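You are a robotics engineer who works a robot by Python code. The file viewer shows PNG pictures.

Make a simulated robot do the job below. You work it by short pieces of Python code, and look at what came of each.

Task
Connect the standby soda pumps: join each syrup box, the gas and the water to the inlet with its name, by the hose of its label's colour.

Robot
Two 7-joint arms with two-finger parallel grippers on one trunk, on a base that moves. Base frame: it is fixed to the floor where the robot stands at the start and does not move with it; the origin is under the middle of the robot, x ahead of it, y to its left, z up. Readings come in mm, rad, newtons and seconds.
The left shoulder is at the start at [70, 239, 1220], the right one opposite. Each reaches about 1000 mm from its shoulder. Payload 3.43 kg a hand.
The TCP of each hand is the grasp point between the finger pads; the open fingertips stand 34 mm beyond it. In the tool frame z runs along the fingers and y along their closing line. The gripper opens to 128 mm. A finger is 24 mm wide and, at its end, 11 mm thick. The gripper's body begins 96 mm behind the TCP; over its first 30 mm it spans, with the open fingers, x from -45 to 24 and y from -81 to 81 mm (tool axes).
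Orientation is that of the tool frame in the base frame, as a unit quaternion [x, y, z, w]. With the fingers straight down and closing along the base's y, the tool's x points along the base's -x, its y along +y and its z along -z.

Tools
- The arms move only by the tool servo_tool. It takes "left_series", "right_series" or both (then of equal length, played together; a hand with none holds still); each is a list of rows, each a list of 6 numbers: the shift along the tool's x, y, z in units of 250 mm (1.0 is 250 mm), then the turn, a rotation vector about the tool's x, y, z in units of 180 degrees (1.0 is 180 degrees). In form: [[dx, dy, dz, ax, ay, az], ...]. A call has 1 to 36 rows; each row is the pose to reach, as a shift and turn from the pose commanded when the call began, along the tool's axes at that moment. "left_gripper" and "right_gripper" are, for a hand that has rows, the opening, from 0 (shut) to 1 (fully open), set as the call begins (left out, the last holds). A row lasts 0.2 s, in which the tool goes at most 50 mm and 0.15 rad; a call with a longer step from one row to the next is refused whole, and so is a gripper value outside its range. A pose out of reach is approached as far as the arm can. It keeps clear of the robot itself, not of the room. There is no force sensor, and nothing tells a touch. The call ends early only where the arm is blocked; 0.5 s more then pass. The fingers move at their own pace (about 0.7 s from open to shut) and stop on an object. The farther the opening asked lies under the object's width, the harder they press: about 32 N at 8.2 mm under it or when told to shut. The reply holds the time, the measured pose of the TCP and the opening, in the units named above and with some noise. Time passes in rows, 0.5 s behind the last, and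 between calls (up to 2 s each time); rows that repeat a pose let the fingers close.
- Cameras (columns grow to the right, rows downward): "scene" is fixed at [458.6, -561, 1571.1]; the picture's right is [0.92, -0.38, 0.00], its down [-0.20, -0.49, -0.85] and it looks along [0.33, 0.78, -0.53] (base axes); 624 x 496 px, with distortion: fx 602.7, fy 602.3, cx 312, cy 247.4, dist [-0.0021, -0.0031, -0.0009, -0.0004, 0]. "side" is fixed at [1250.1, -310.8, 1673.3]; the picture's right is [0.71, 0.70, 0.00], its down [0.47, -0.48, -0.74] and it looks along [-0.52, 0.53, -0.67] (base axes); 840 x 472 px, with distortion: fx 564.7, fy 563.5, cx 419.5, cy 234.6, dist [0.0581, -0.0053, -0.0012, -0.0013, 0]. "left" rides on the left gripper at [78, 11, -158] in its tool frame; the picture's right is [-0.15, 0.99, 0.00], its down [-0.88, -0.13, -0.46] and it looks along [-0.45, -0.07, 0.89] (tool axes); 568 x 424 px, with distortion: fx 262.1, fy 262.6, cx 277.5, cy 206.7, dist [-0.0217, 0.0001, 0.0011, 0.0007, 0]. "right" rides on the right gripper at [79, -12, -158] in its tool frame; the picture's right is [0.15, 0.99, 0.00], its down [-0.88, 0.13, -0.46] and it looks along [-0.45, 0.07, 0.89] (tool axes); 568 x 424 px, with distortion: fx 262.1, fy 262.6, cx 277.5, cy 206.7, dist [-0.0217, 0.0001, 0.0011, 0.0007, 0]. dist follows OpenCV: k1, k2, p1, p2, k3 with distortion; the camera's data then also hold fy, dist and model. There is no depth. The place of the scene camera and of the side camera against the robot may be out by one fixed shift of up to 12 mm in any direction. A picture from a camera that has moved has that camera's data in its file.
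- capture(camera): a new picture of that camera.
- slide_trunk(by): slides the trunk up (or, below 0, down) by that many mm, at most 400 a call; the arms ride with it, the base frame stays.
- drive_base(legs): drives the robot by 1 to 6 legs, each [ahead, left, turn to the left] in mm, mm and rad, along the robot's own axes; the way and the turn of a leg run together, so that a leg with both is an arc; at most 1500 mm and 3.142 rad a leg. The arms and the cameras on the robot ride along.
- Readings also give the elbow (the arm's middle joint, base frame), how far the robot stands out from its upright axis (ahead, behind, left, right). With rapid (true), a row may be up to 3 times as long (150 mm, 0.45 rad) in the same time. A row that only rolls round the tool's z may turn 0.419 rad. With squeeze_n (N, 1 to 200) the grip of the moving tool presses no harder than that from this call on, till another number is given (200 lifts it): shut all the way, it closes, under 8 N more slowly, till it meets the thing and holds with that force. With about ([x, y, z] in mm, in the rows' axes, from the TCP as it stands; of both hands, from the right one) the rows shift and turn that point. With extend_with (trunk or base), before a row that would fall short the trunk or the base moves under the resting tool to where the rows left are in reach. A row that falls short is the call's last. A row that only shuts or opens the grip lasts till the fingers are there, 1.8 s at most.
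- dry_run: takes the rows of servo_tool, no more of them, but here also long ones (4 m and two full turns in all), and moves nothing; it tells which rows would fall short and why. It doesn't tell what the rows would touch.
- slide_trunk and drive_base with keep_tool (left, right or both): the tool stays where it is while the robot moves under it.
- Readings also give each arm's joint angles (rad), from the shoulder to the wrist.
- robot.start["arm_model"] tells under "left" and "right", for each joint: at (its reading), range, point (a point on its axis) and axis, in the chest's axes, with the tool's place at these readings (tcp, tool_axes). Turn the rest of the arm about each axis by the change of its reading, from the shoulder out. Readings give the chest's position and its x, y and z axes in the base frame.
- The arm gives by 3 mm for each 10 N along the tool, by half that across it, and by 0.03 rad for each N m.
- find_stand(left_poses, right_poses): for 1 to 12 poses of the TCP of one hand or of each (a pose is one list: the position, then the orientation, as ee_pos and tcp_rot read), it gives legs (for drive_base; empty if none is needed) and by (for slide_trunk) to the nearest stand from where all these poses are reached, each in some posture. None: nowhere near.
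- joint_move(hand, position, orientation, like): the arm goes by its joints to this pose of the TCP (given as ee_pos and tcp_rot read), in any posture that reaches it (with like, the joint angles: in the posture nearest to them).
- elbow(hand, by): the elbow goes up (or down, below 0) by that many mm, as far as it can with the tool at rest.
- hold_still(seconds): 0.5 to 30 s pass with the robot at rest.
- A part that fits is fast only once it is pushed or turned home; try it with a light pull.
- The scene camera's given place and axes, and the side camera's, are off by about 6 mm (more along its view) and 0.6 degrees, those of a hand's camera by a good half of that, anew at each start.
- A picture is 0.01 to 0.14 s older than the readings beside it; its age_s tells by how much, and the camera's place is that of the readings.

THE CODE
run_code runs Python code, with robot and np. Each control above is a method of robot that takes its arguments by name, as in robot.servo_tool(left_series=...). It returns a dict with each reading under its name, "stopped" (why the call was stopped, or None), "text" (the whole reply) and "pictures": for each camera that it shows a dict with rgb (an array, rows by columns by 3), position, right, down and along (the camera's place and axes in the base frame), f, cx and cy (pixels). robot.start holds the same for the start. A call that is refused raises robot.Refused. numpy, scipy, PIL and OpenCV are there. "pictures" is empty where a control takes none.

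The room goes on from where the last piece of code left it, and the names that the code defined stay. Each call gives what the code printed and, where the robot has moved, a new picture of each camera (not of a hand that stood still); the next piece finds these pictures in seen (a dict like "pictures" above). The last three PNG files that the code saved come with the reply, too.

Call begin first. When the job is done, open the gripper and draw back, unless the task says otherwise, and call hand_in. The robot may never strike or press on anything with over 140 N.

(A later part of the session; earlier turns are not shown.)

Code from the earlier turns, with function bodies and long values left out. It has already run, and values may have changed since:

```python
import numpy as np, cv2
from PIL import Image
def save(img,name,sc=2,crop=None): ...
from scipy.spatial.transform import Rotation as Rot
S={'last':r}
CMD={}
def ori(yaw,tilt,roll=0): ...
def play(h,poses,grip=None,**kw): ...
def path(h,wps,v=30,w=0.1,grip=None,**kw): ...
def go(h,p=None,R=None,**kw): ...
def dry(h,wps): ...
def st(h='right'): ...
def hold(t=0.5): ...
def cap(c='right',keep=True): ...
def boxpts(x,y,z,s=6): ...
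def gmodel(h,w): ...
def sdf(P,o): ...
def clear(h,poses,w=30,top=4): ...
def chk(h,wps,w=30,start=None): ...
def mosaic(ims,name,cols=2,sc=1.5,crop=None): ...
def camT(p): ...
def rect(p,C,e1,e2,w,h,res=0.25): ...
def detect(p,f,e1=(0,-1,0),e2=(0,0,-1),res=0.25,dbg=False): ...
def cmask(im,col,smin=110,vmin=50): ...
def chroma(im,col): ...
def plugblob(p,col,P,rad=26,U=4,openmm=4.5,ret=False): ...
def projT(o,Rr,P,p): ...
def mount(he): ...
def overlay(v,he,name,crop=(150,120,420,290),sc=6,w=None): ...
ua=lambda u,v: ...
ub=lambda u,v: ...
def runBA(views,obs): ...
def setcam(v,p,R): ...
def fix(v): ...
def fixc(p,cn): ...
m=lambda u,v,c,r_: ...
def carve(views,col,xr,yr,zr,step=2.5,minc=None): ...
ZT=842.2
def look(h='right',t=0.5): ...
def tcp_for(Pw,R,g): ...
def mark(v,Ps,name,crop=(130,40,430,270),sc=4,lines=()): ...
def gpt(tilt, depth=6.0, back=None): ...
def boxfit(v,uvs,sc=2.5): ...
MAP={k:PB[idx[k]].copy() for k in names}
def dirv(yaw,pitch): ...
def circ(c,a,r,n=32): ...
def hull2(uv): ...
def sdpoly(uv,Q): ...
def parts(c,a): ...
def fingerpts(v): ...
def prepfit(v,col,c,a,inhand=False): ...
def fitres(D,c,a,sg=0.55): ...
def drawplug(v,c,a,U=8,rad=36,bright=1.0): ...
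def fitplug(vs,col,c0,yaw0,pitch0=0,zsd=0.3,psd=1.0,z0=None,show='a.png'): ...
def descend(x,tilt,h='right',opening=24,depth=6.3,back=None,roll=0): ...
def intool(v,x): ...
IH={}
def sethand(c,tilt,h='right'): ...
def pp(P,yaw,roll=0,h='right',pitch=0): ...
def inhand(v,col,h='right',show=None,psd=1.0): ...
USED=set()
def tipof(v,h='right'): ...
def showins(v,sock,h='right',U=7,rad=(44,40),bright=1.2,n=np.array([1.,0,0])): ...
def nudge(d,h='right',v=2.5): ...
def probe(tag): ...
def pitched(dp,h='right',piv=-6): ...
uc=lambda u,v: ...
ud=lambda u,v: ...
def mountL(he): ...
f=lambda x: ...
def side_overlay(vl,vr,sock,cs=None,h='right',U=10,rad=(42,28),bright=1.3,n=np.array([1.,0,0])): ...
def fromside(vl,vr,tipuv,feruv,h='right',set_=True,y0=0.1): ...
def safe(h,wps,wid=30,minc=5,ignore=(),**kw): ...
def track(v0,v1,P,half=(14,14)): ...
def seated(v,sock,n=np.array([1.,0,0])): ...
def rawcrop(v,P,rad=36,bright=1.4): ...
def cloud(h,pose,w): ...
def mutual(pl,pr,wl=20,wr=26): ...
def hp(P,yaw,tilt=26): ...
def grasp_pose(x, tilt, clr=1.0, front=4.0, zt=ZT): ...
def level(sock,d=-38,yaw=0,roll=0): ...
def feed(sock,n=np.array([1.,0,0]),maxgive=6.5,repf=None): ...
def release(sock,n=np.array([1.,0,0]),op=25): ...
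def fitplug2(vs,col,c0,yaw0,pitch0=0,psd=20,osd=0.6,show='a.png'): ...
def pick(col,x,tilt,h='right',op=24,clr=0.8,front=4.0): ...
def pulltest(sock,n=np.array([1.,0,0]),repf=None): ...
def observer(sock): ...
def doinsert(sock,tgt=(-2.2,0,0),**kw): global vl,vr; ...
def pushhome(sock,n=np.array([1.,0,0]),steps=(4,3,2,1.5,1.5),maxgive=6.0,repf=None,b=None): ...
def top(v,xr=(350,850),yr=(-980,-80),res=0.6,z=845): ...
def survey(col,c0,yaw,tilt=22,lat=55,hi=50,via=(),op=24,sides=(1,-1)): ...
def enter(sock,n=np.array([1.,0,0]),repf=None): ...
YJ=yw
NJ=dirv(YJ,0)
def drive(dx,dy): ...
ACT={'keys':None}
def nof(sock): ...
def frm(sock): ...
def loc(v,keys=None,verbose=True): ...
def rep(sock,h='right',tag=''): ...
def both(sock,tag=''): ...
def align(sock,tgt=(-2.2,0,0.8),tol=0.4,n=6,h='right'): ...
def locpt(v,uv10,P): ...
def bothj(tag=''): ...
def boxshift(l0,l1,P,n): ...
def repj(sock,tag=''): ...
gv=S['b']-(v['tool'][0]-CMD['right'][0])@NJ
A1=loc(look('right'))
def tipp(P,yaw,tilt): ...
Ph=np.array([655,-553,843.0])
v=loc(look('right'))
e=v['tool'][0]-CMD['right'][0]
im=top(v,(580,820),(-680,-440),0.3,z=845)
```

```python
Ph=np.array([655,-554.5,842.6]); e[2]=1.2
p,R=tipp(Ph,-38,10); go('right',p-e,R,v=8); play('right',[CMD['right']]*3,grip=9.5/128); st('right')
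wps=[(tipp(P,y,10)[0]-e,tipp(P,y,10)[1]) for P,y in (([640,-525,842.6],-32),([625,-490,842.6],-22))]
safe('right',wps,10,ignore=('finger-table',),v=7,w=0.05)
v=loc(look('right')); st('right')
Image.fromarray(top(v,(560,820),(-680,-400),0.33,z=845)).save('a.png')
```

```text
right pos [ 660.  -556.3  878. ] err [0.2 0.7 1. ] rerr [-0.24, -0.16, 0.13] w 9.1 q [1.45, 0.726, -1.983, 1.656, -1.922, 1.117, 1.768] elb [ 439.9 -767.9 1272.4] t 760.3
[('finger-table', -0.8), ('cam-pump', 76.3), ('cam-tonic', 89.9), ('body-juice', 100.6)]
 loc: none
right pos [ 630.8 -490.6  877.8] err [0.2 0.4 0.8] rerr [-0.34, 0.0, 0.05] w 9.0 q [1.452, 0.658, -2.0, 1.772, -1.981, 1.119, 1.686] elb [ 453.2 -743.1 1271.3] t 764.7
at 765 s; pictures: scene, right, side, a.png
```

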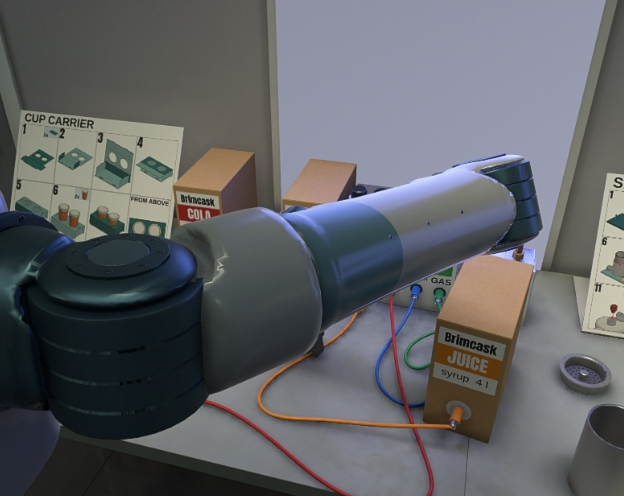

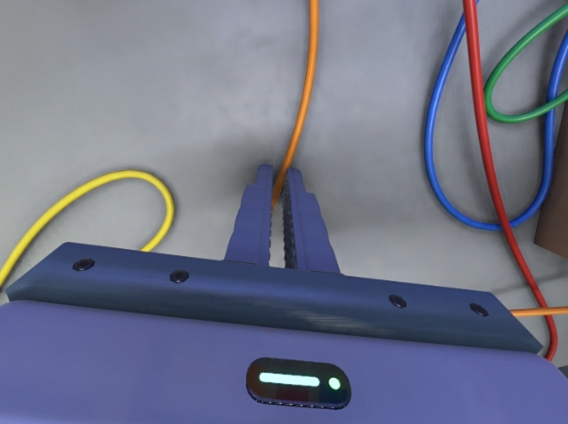

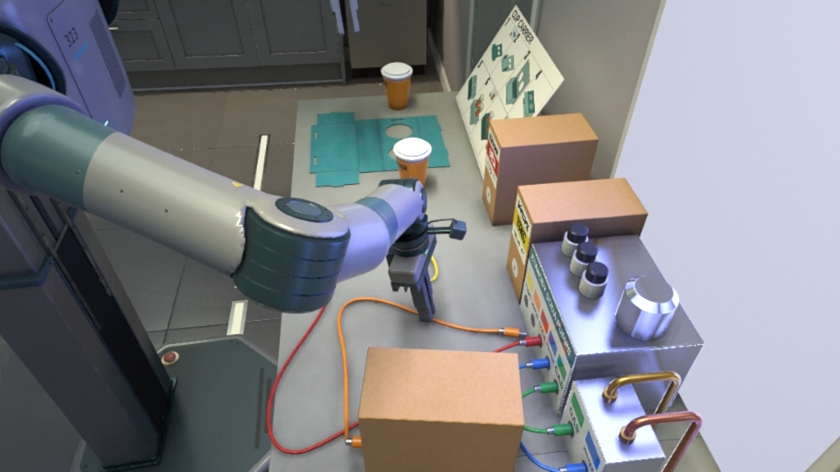

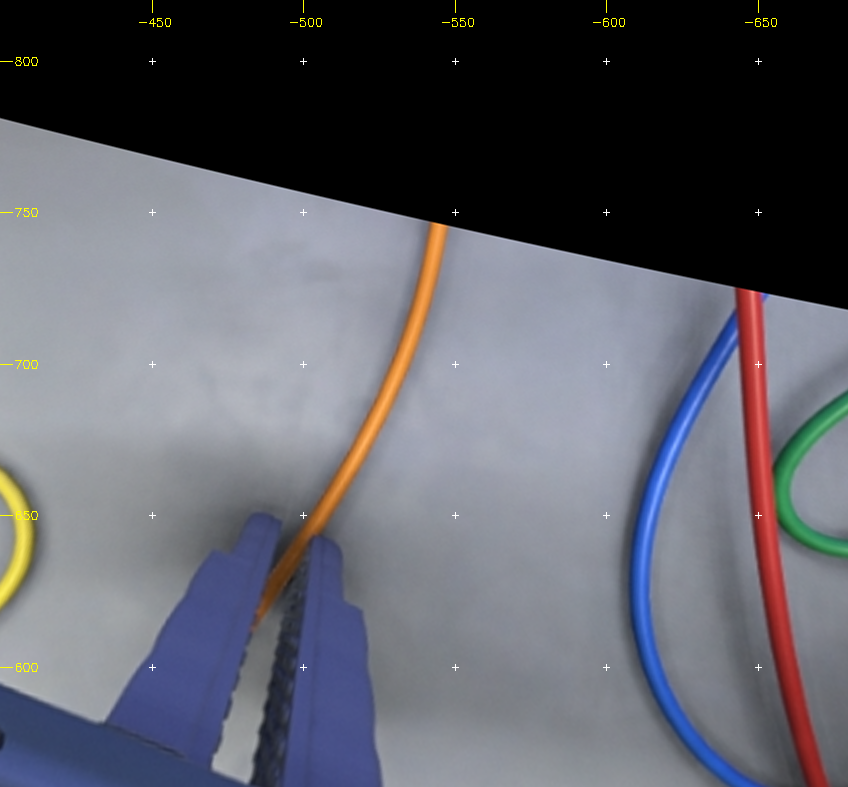

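```python
nudge([-4,15,0],v=5); play('right',[CMD['right']]*3,grip=24/128); nudge([0,0,45],v=12)
safe('right',[([735,-535,960],ori(-5,22))],24,v=18)
v=loc(look('right'))
Image.fromarray(top(v,(660,840),(-660,-420),0.3,z=849)).save('a.png')
```

```text
[('finger-table', 48.2), ('finger-pump', 51.7), ('finger-tonic', 59.5), ('body-tonic', 85.8)]
 loc ['tonic', 'iT', 'iJ', 'LiT', 'LiJ', 'LiW', 'Ltonic'] [0.7, -0.27, 0.92] [-0.05, -0.03, 0.01] rms 0.48
at 773 s; pictures: scene, right, side, a.png
```

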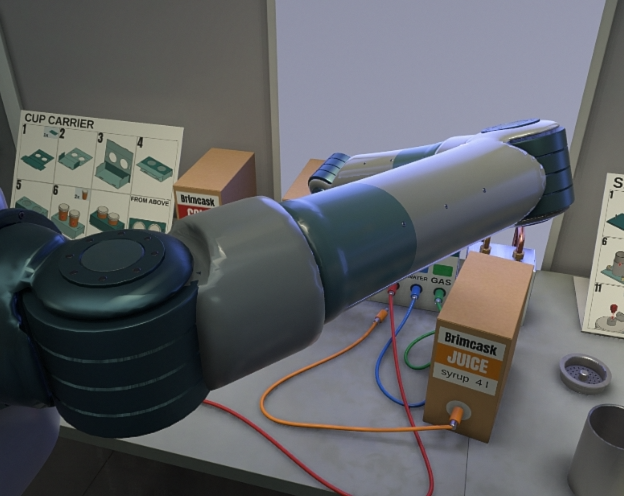

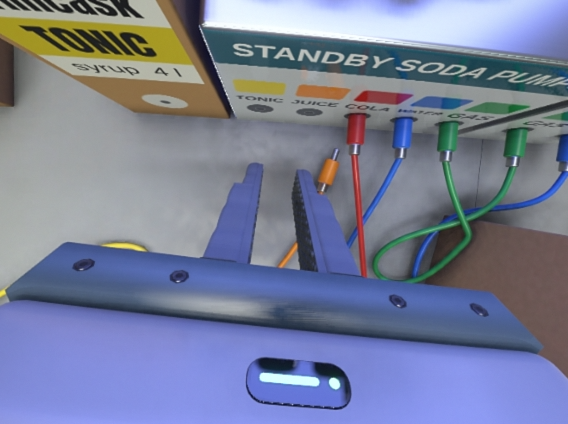

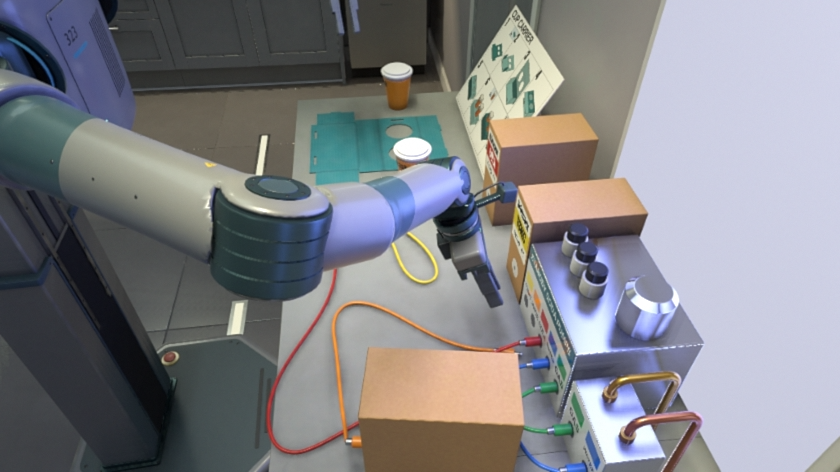

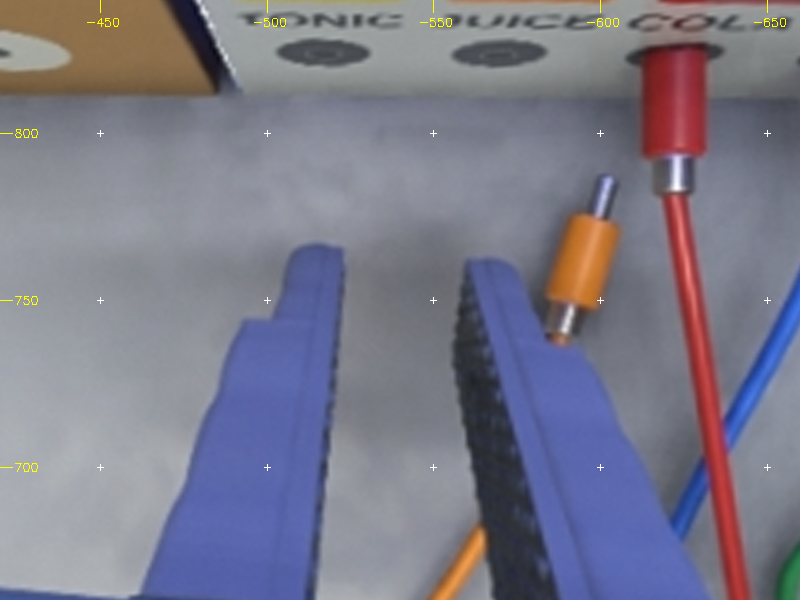

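```python
safe('right',[([660,-520,980],ori(-20,15)),tipp([560,-472,890],-35,10)],24,v=20)
v=look('right'); e=v['tool'][0]-CMD['right'][0]; print(e)
Image.fromarray(top(v,(400,700),(-680,-300),0.35,z=845)).save('a.png')
```

```text
[('finger-table', 47.8), ('finger-pump', 63.9), ('finger-tonic', 70.0), ('body-tonic', 93.3)]
[-1.2 -0.3  1.1]
at 777 s; pictures: scene, right, side, a.png
```

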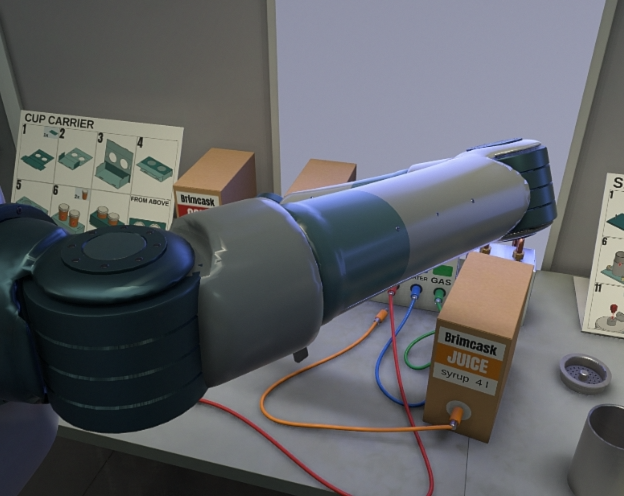

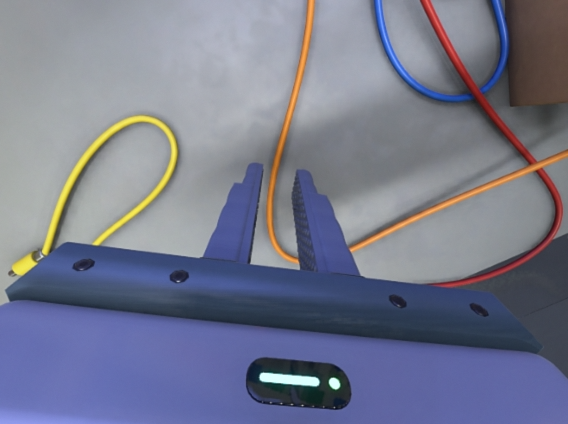

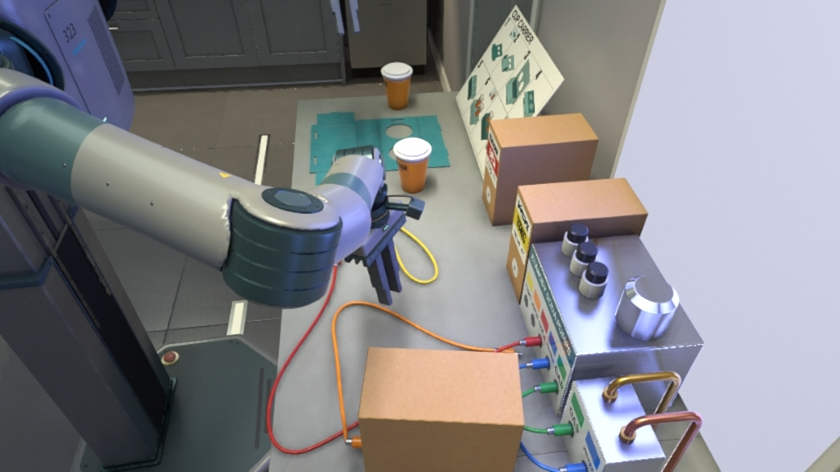

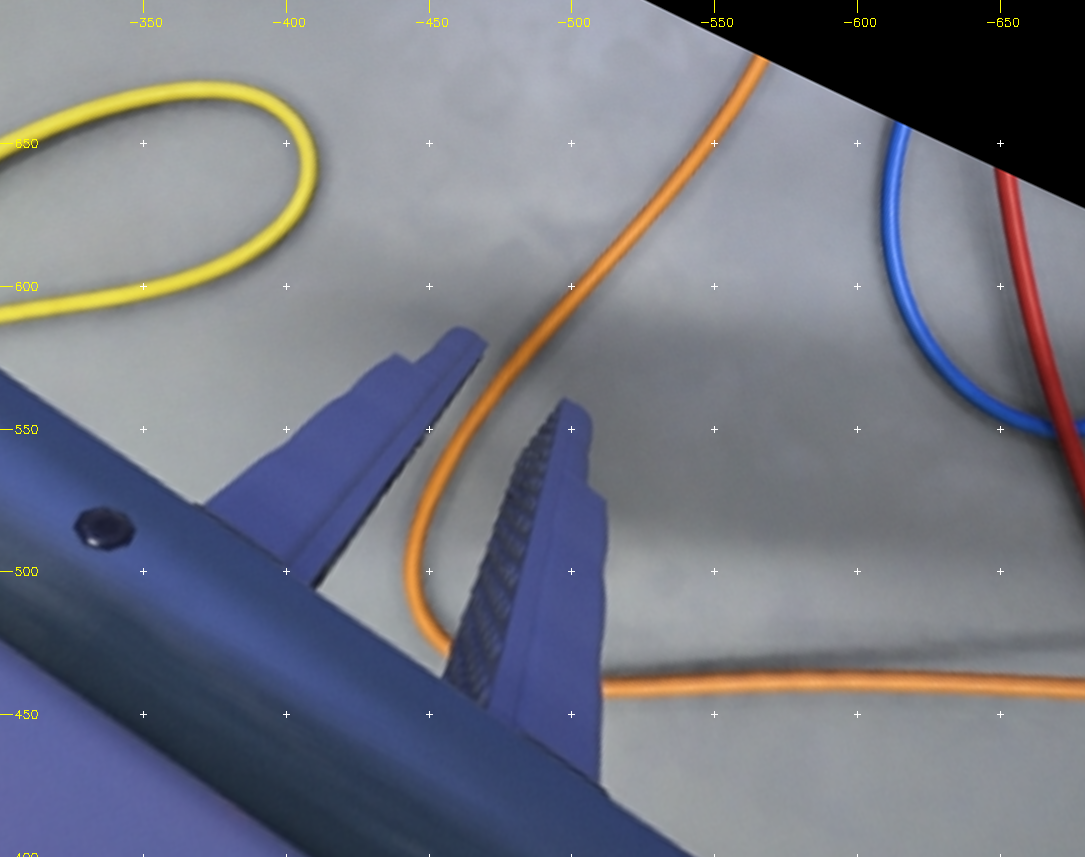

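```python
Ph=np.array([560,-469.5,842.3]); e=np.array([-0.8,-0.3,1.0])
p,R=tipp(Ph,-38,6); safe('right',[(p-e+[0,0,20],R),(p-e,R)],24,ignore=('finger-table',),v=8); play('right',[CMD['right']]*4,grip=3.5/128); st('right')
piv=np.array([479,-748,842.3]); wps=[]
for a in (4,8,11.5):
    P=piv+Rot.from_euler('z',a,degrees=True).apply(Ph-piv)+[0,0,1.5]; p,R=tipp(P,-38+a*1.3,6); wps.append((p-e,R))
safe('right',wps,6,ignore=('finger-table',),v=6,w=0.04); st('right'); sd1=fixc(cap('side'),'side')
play('right',[CMD['right']]*3,grip=24/128); nudge([0,0,45],v=12)
safe('right',[([600,-500,990],ori(-10,18)),([700,-535,975],ori(-5,22))],24,v=20)
v=loc(look('right'))
Image.fromarray(top(v,(640,840),(-660,-420),0.3,z=849)).save('a.png'); save(sd1['rgb'],'b.png',2.5,(250,170,600,472))
```

```text
[('finger-table', -0.9), ('body-table', 124.9), ('cam-tonic', 150.7), ('cam-pump', 151.1)]
right pos [ 566.  -474.4  877.8] err [-1.4 -0.   1.4] rerr [-0.19, 0.02, 0.1] w 5.7 q [1.396, 0.677, -1.958, 1.904, -1.99, 1.204, 2.051] elb [ 444.6 -747.9 1258.7] t 781.8
[('finger-table', -0.2), ('body-table', 125.7), ('body-juice', 157.1), ('cam-tonic', 158.7)]
right pos [ 510.9 -461.   878.8] err [-0.5  0.9  0.9] rerr [-0.33, -0.07, -0.15] w 5.7 q [1.396, 0.688, -2.019, 2.073, -2.096, 1.206, 1.977] elb [ 440.8 -754.8 1261.9] t 786.5
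[('finger-table', 53.7), ('finger-pump', 86.7), ('finger-tonic', 92.0), ('body-juice', 108.6)]
 loc ['tonic', 'iT', 'iJ', 'LiT', 'LiJ', 'LiC', 'LiW', 'LiG'] [0.61, -0.08, -0.18] [0.01, -0.01, -0.03] rms 0.22
at 794 s; pictures: scene, right, side, a.png, b.png
```

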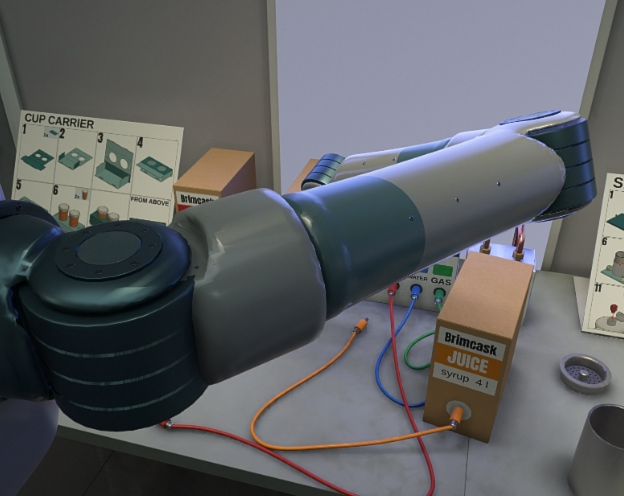

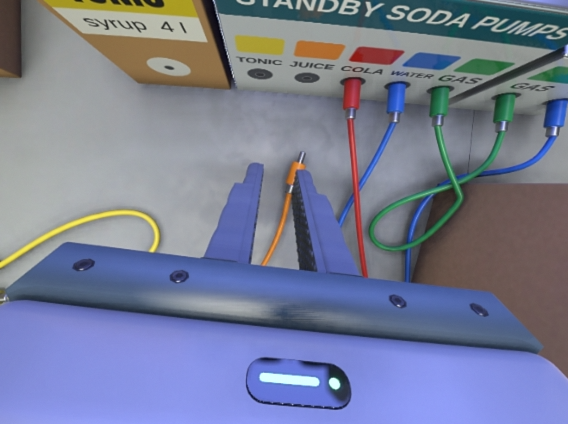

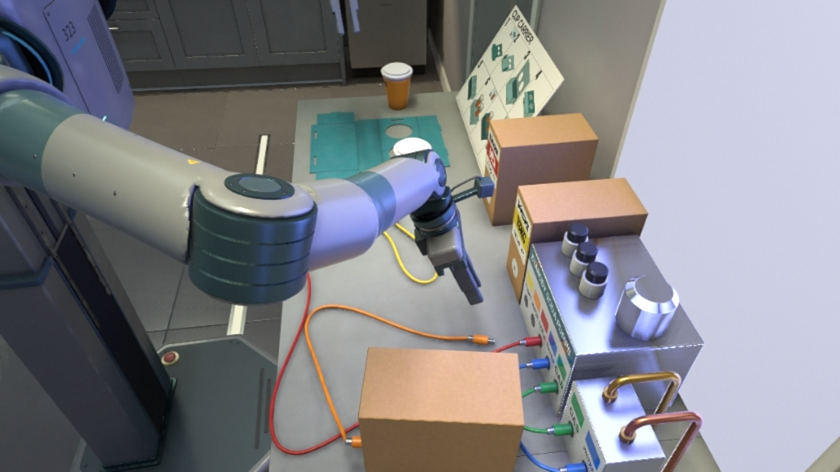

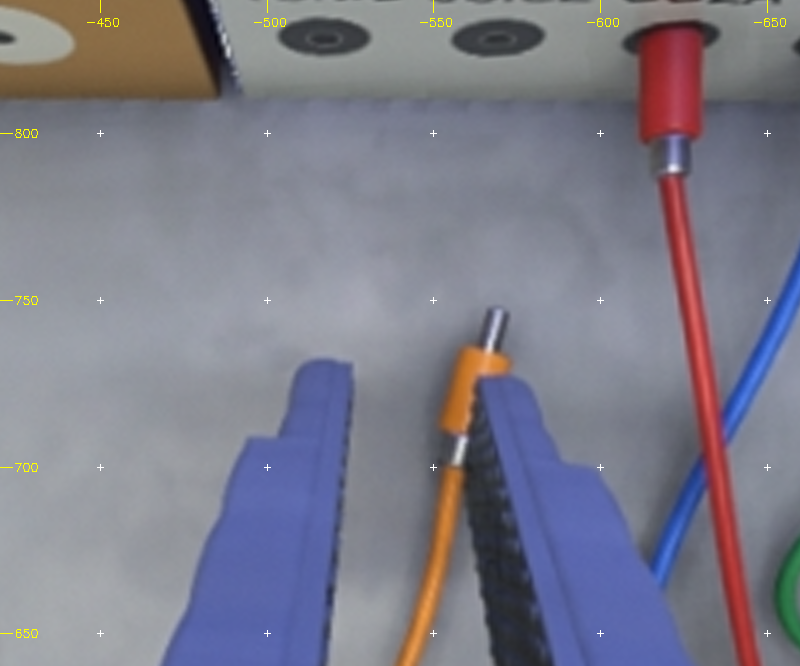

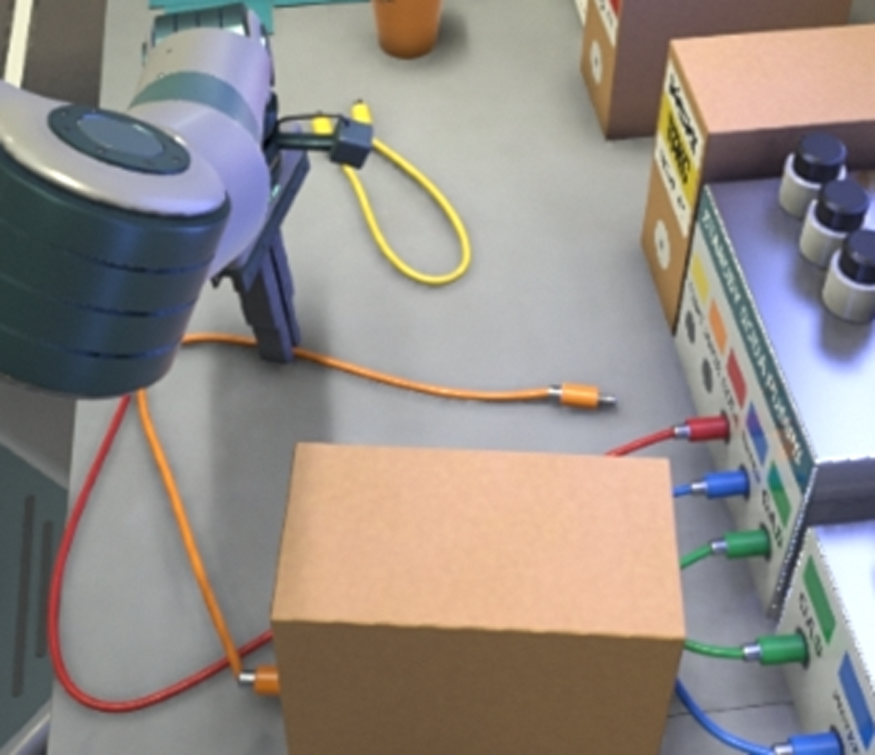

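```python
xo2=survey('orange',(722,-563),-14,lat=40,hi=62); st('right')
vl=fix(cap('left')); Image.fromarray(top(vl,(330,700),(-520,-100),0.5,z=848)).save('b.png')
```

```text
[('finger-table', 62.8), ('finger-pump', 66.5), ('finger-tonic', 69.8), ('cam-tonic', 81.4)]
[('body-juice', 53.9), ('finger-table', 62.8), ('finger-pump', 69.8), ('finger-tonic', 77.0)]
[('finger-table', 35.8), ('body-juice', 63.9), ('finger-pump', 76.2), ('cam-tonic', 81.9)]
plug [ 720.9 -562.6  848.1  -16.3   -1.1] sd [0.5 0.5 1.7 0.5 3.2] rms 0.087
right pos [ 706.2 -558.6  915. ] err [-1.4  0.9  1. ] rerr [0.01, -0.06, -0.01] w 23.9 q [1.517, 0.745, -2.032, 1.703, -2.129, 1.007, 1.492] elb [ 433.1 -773.2 1297. ] t 800.6
at 801 s; pictures: scene, right, side, a.png, b.png
```

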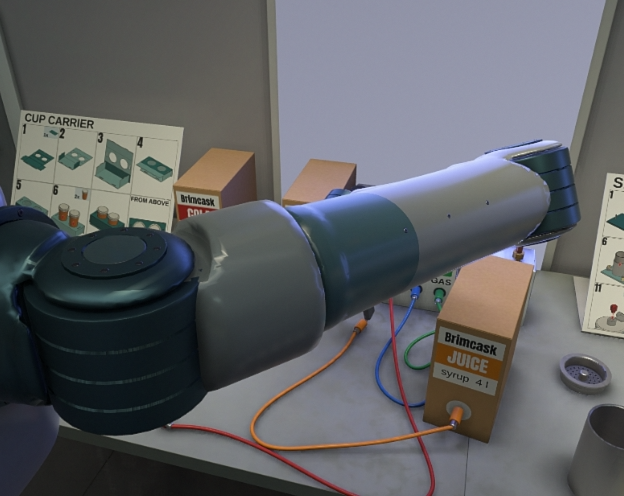

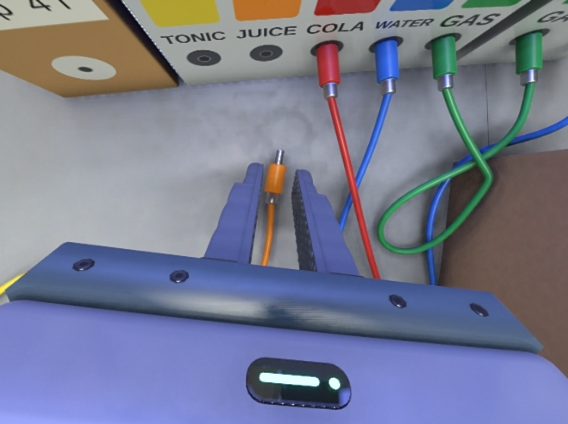

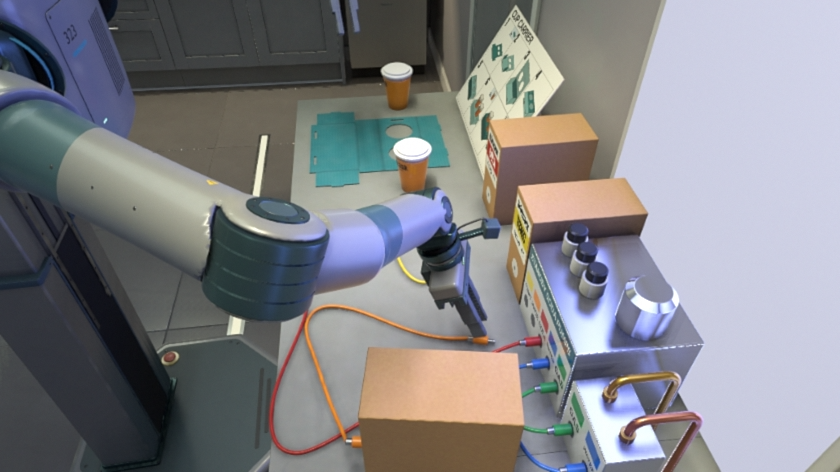

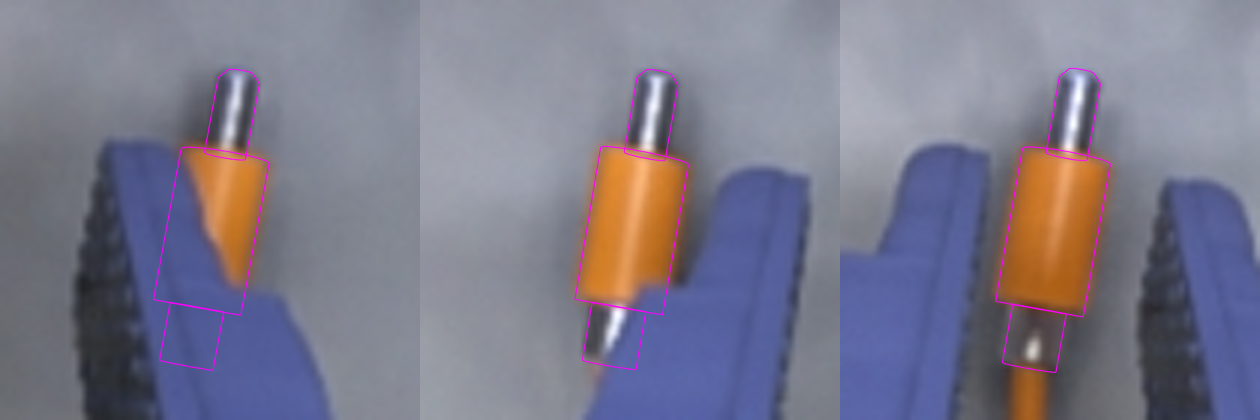

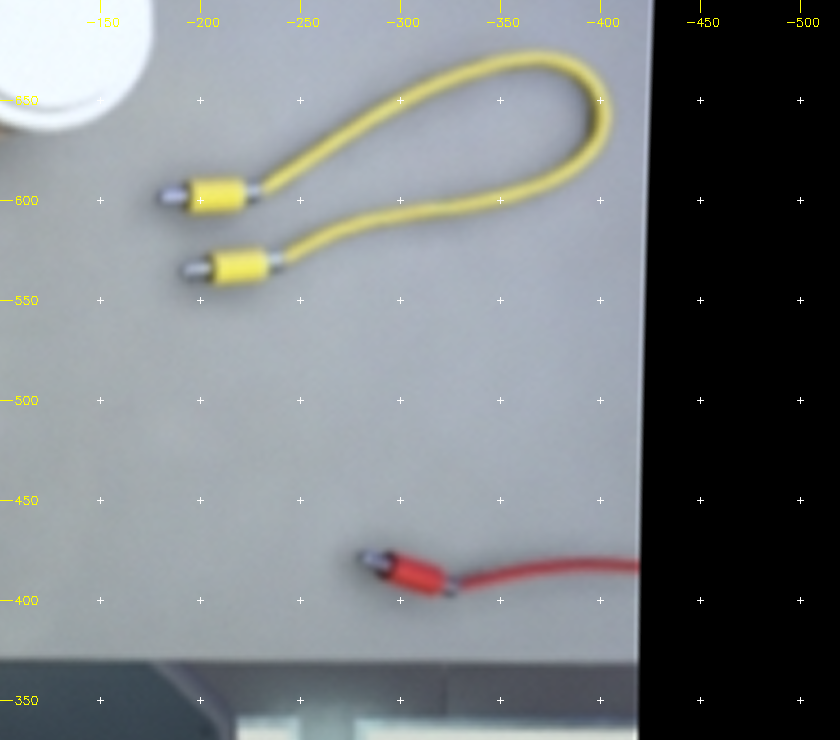

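```python
x=xo2.copy(); x[2]=ZT+7.3; x[4]=0
x2=pick('orange',x,20,clr=-2.2,front=4.5)
st('right'); print(IH)
```

```text
[('finger-table', 10.4), ('cam-tonic', 69.3), ('cam-pump', 70.2), ('finger-pump', 75.8)]
plug [ 719.8 -562.6  849.5  -16.3   -0. ] rms 0.133
plug [ 720.  -562.1  849.6  -16.1   -0. ] rms 0.168
 before close [ 3.4  0.8 30. ] want [ 4.5  0.  29.9]
plug [ 720.3 -561.6  849.5  -15.4   -0. ] rms 0.122
 closed [ 3.4  0.4 30.2] w 14.4
right pos [ 708.3 -556.4  876.8] err [-0.2  1.6  1.5] rerr [-0.11, -0.02, -0.03] w 14.4 q [1.445, 0.707, -2.021, 1.614, -2.119, 0.983, 1.501] elb [ 441.9 -758.6 1270.3] t 807.1
{'right': {'c': array([ 3.4,  0.1, 30.1]), 'a': array([0.9, 0. , 0.3]), 'tilt': 20}}
at 807 s; pictures: scene, right, side, a.png
```

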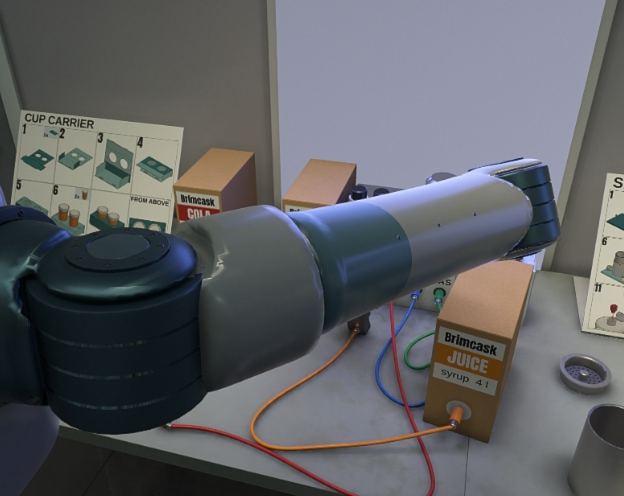

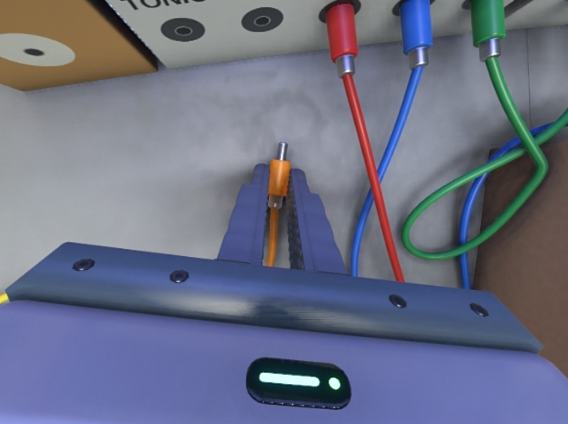

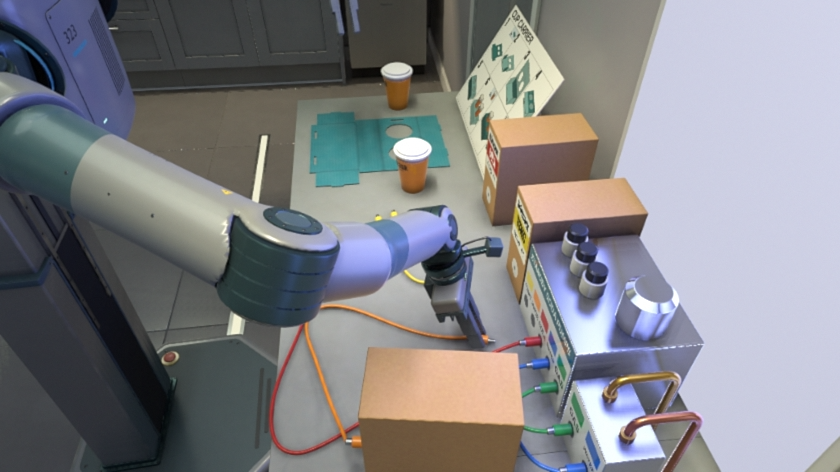

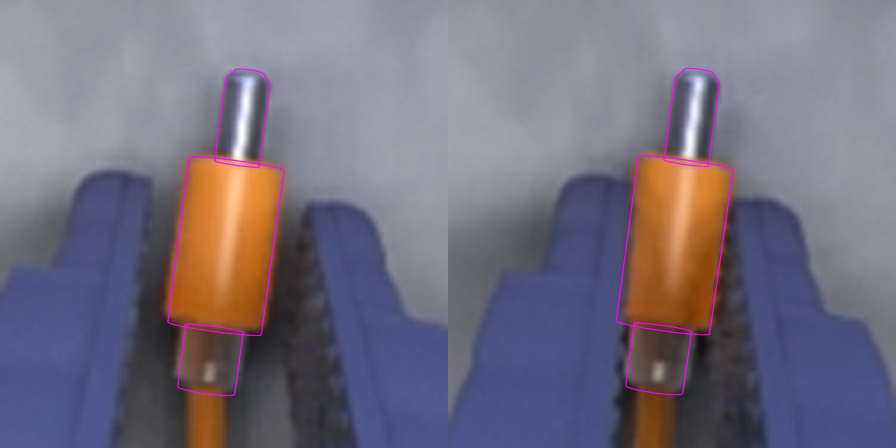

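```python
safe('right',[pp([722,-562,875],-14),pp([745,-562,888],-3),pp(MAP['iJ']+[-38,0,2],0)],15,ignore=('finger-table',),v=10,w=0.06)
print(chk('right',[pp(MAP['iJ']+[-12,0,2],0)],15))
observer('iJ')
vr,vl,e=both('iJ')
Image.fromarray(side_overlay(vl,vr,'iJ')).save('a.png'); Image.fromarray(showins(vr,'iJ')).save('b.png')
```

```text
[('finger-table', 10.5), ('finger-pump', 28.1), ('cam-pumptop', 49.1), ('cam-tonic', 55.9)]
[('finger-pump', 2.1), ('cam-pumptop', 27.6), ('body-pump', 36.1), ('body-tonic', 36.3)]
[294.1, 102.0]
[('body-cola', 64.4), ('body-cup', 79.4), ('finger-cup', 88.2), ('wrist-cup', 89.7)]
left pos [ 688.4 -348.2  964.2] err [-1.6  0.3 -0.8] rerr [0.06, 0.03, 0.05] w 21.9 q [1.358, 0.379, -1.852, 1.518, -1.553, 0.307, -0.253] elb [ 478.1  104.5 1238.1] t 817.4
 tip-sock [-10.52, -1.08, 2.05] give [0.1, -1.1, -0.0] rot [0.02, -0.08, 0.02] w 14.4 nloc 5
   left nloc 6
at 818 s; pictures: scene, right, left, side, a.png, b.png
```

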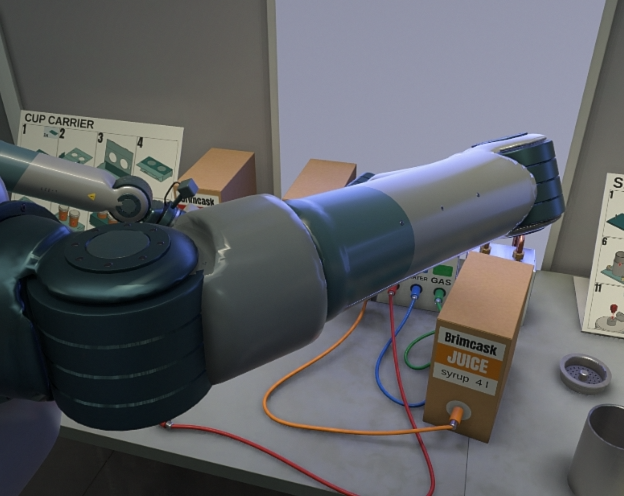

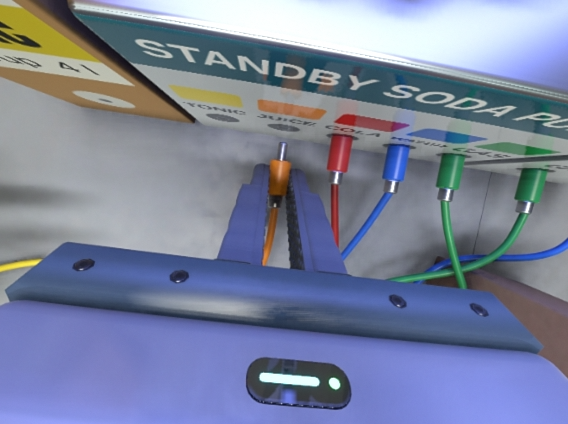

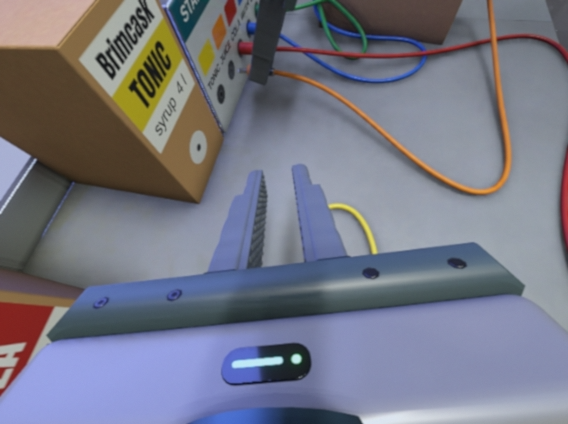

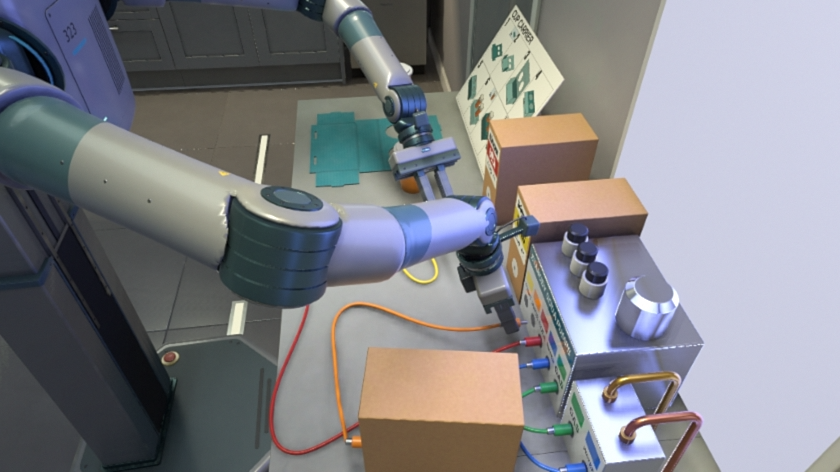

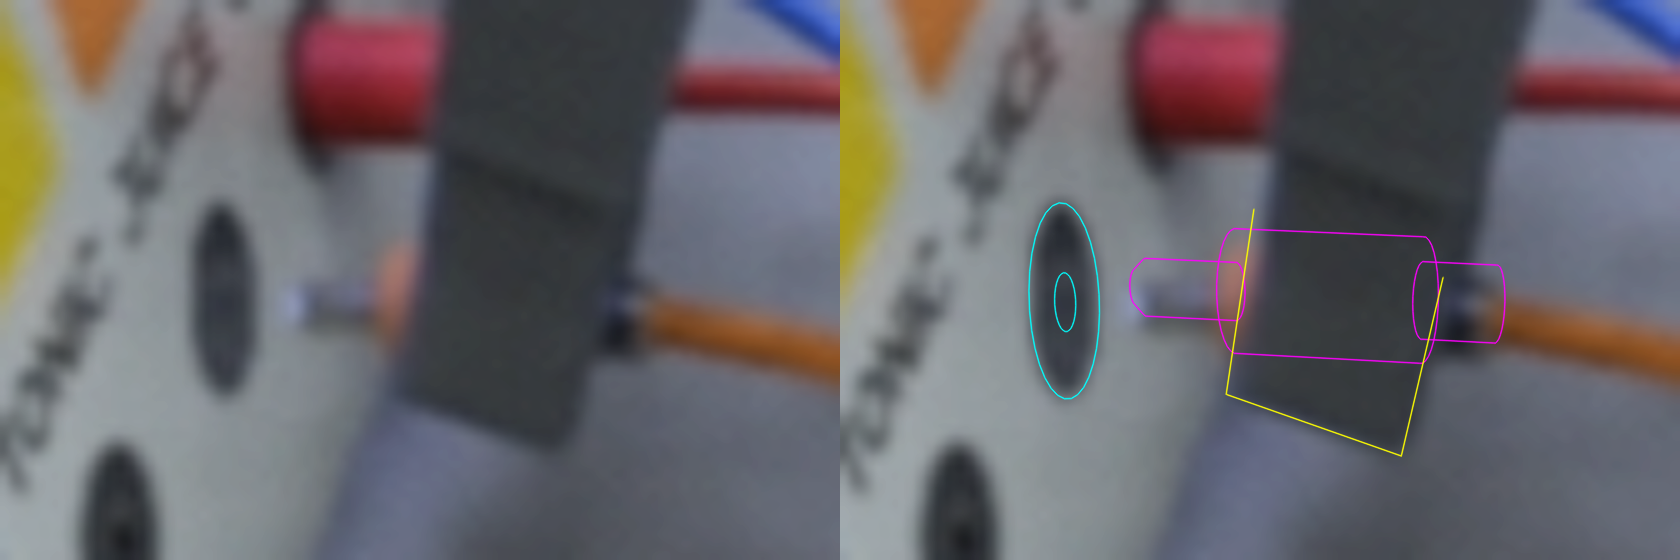

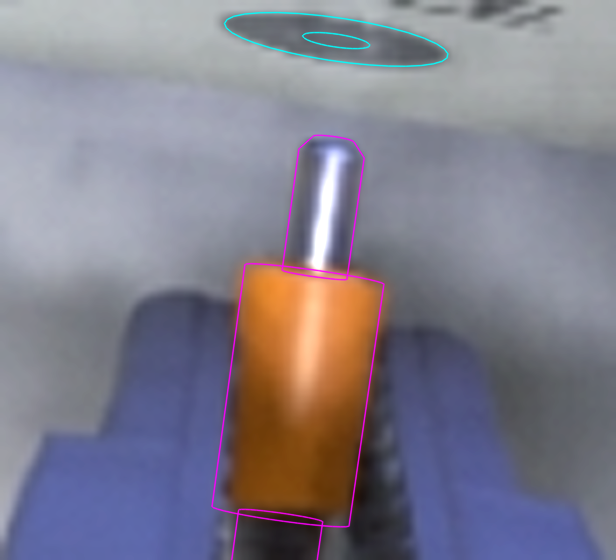

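```python
fromside(vl,vr,(290,305),(661,320)); i0=side_overlay(vl,vr,'iJ'); j0=showins(vr,'iJ')
level('iJ',-33); align('iJ',(-2.2,0,0.9),tol=0.4); vr,vl,e=both('iJ'); i1=side_overlay(vl,vr,'iJ'); j1=showins(vr,'iJ')
r_=enter('iJ')
vr,vl,e=both('iJ'); Image.fromarray(np.vstack([i1,side_overlay(vl,vr,'iJ')])).save('b.png'); mosaic([j1,showins(vr,'iJ')],'c.png',2,0.8)
```

```text
tip [29.5  0.1 42.7] fer [-19.5   0.1  24.3] L 52.3 tilt 20.6 c [ 3.   0.1 32.8]
  al tip-sock [-5.8, 1.58, 0.82] give [0.1, 0.4, 0.8] rot [0.16, 0.02, -0.01] w 14.4 nloc 5
  al tip-sock [-3.4, 0.25, 0.8] give [-0.8, 0.3, 0.7] rot [0.17, 0.02, -0.01] w 14.4 nloc 3
  al tip-sock [-2.1, -0.62, 1.35] give [-0.5, -0.4, 1.2] rot [0.17, 0.06, -0.03] w 14.4 nloc 3
  al tip-sock [-2.15, -0.64, 1.35] give [-0.5, -0.9, 1.6] rot [0.17, 0.06, -0.03] w 14.4 nloc 3
  al tip-sock [-3.15, 0.27, 0.32] give [-1.5, -0.5, 0.9] rot [0.14, 0.07, -0.02] w 14.4 nloc 0
  al tip-sock [-0.27, 0.85, 0.94] give [0.6, 0.3, 1.1] rot [0.13, 0.05, -0.01] w 14.4 nloc 4
  al tip-sock [-2.12, 0.24, 0.18] give [0.4, 0.3, 0.3] rot [0.23, 0.02, 0.01] w 14.4 nloc 5
 tip-sock [-2.09, 0.27, 0.15] give [0.5, 0.3, 0.3] rot [0.23, 0.01, 0.01] w 14.4 nloc 5
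   left nloc 5
start tip-sock [-2.09, 0.22, 0.42] give [0.5, 0.3, 0.5] rot [0.22, 0.01, 0.01] w 14.4 nloc 4
entry tip-sock [1.96, 0.32, 1.15] give [-1.1, 0.4, 1.3] rot [0.22, 0.04, 0.04] w 14.4 nloc 3
wiggle tip-sock [3.75, 0.4, 1.5] give [0.1, 0.5, 1.6] rot [0.14, -0.02, 0.02] w 14.4 nloc 3
in9 tip-sock [7.56, 0.41, 1.51] give [-1.4, 0.6, 1.8] rot [0.12, 0.16, -0.06] w 14.4 nloc 3
   give 1.8
 tip-sock [7.55, 0.46, 1.54] give [-1.4, 0.6, 1.8] rot [0.12, 0.16, -0.06] w 14.3 nloc 3
   left nloc 5
at 833 s; pictures: scene, right, side, b.png, c.png
```

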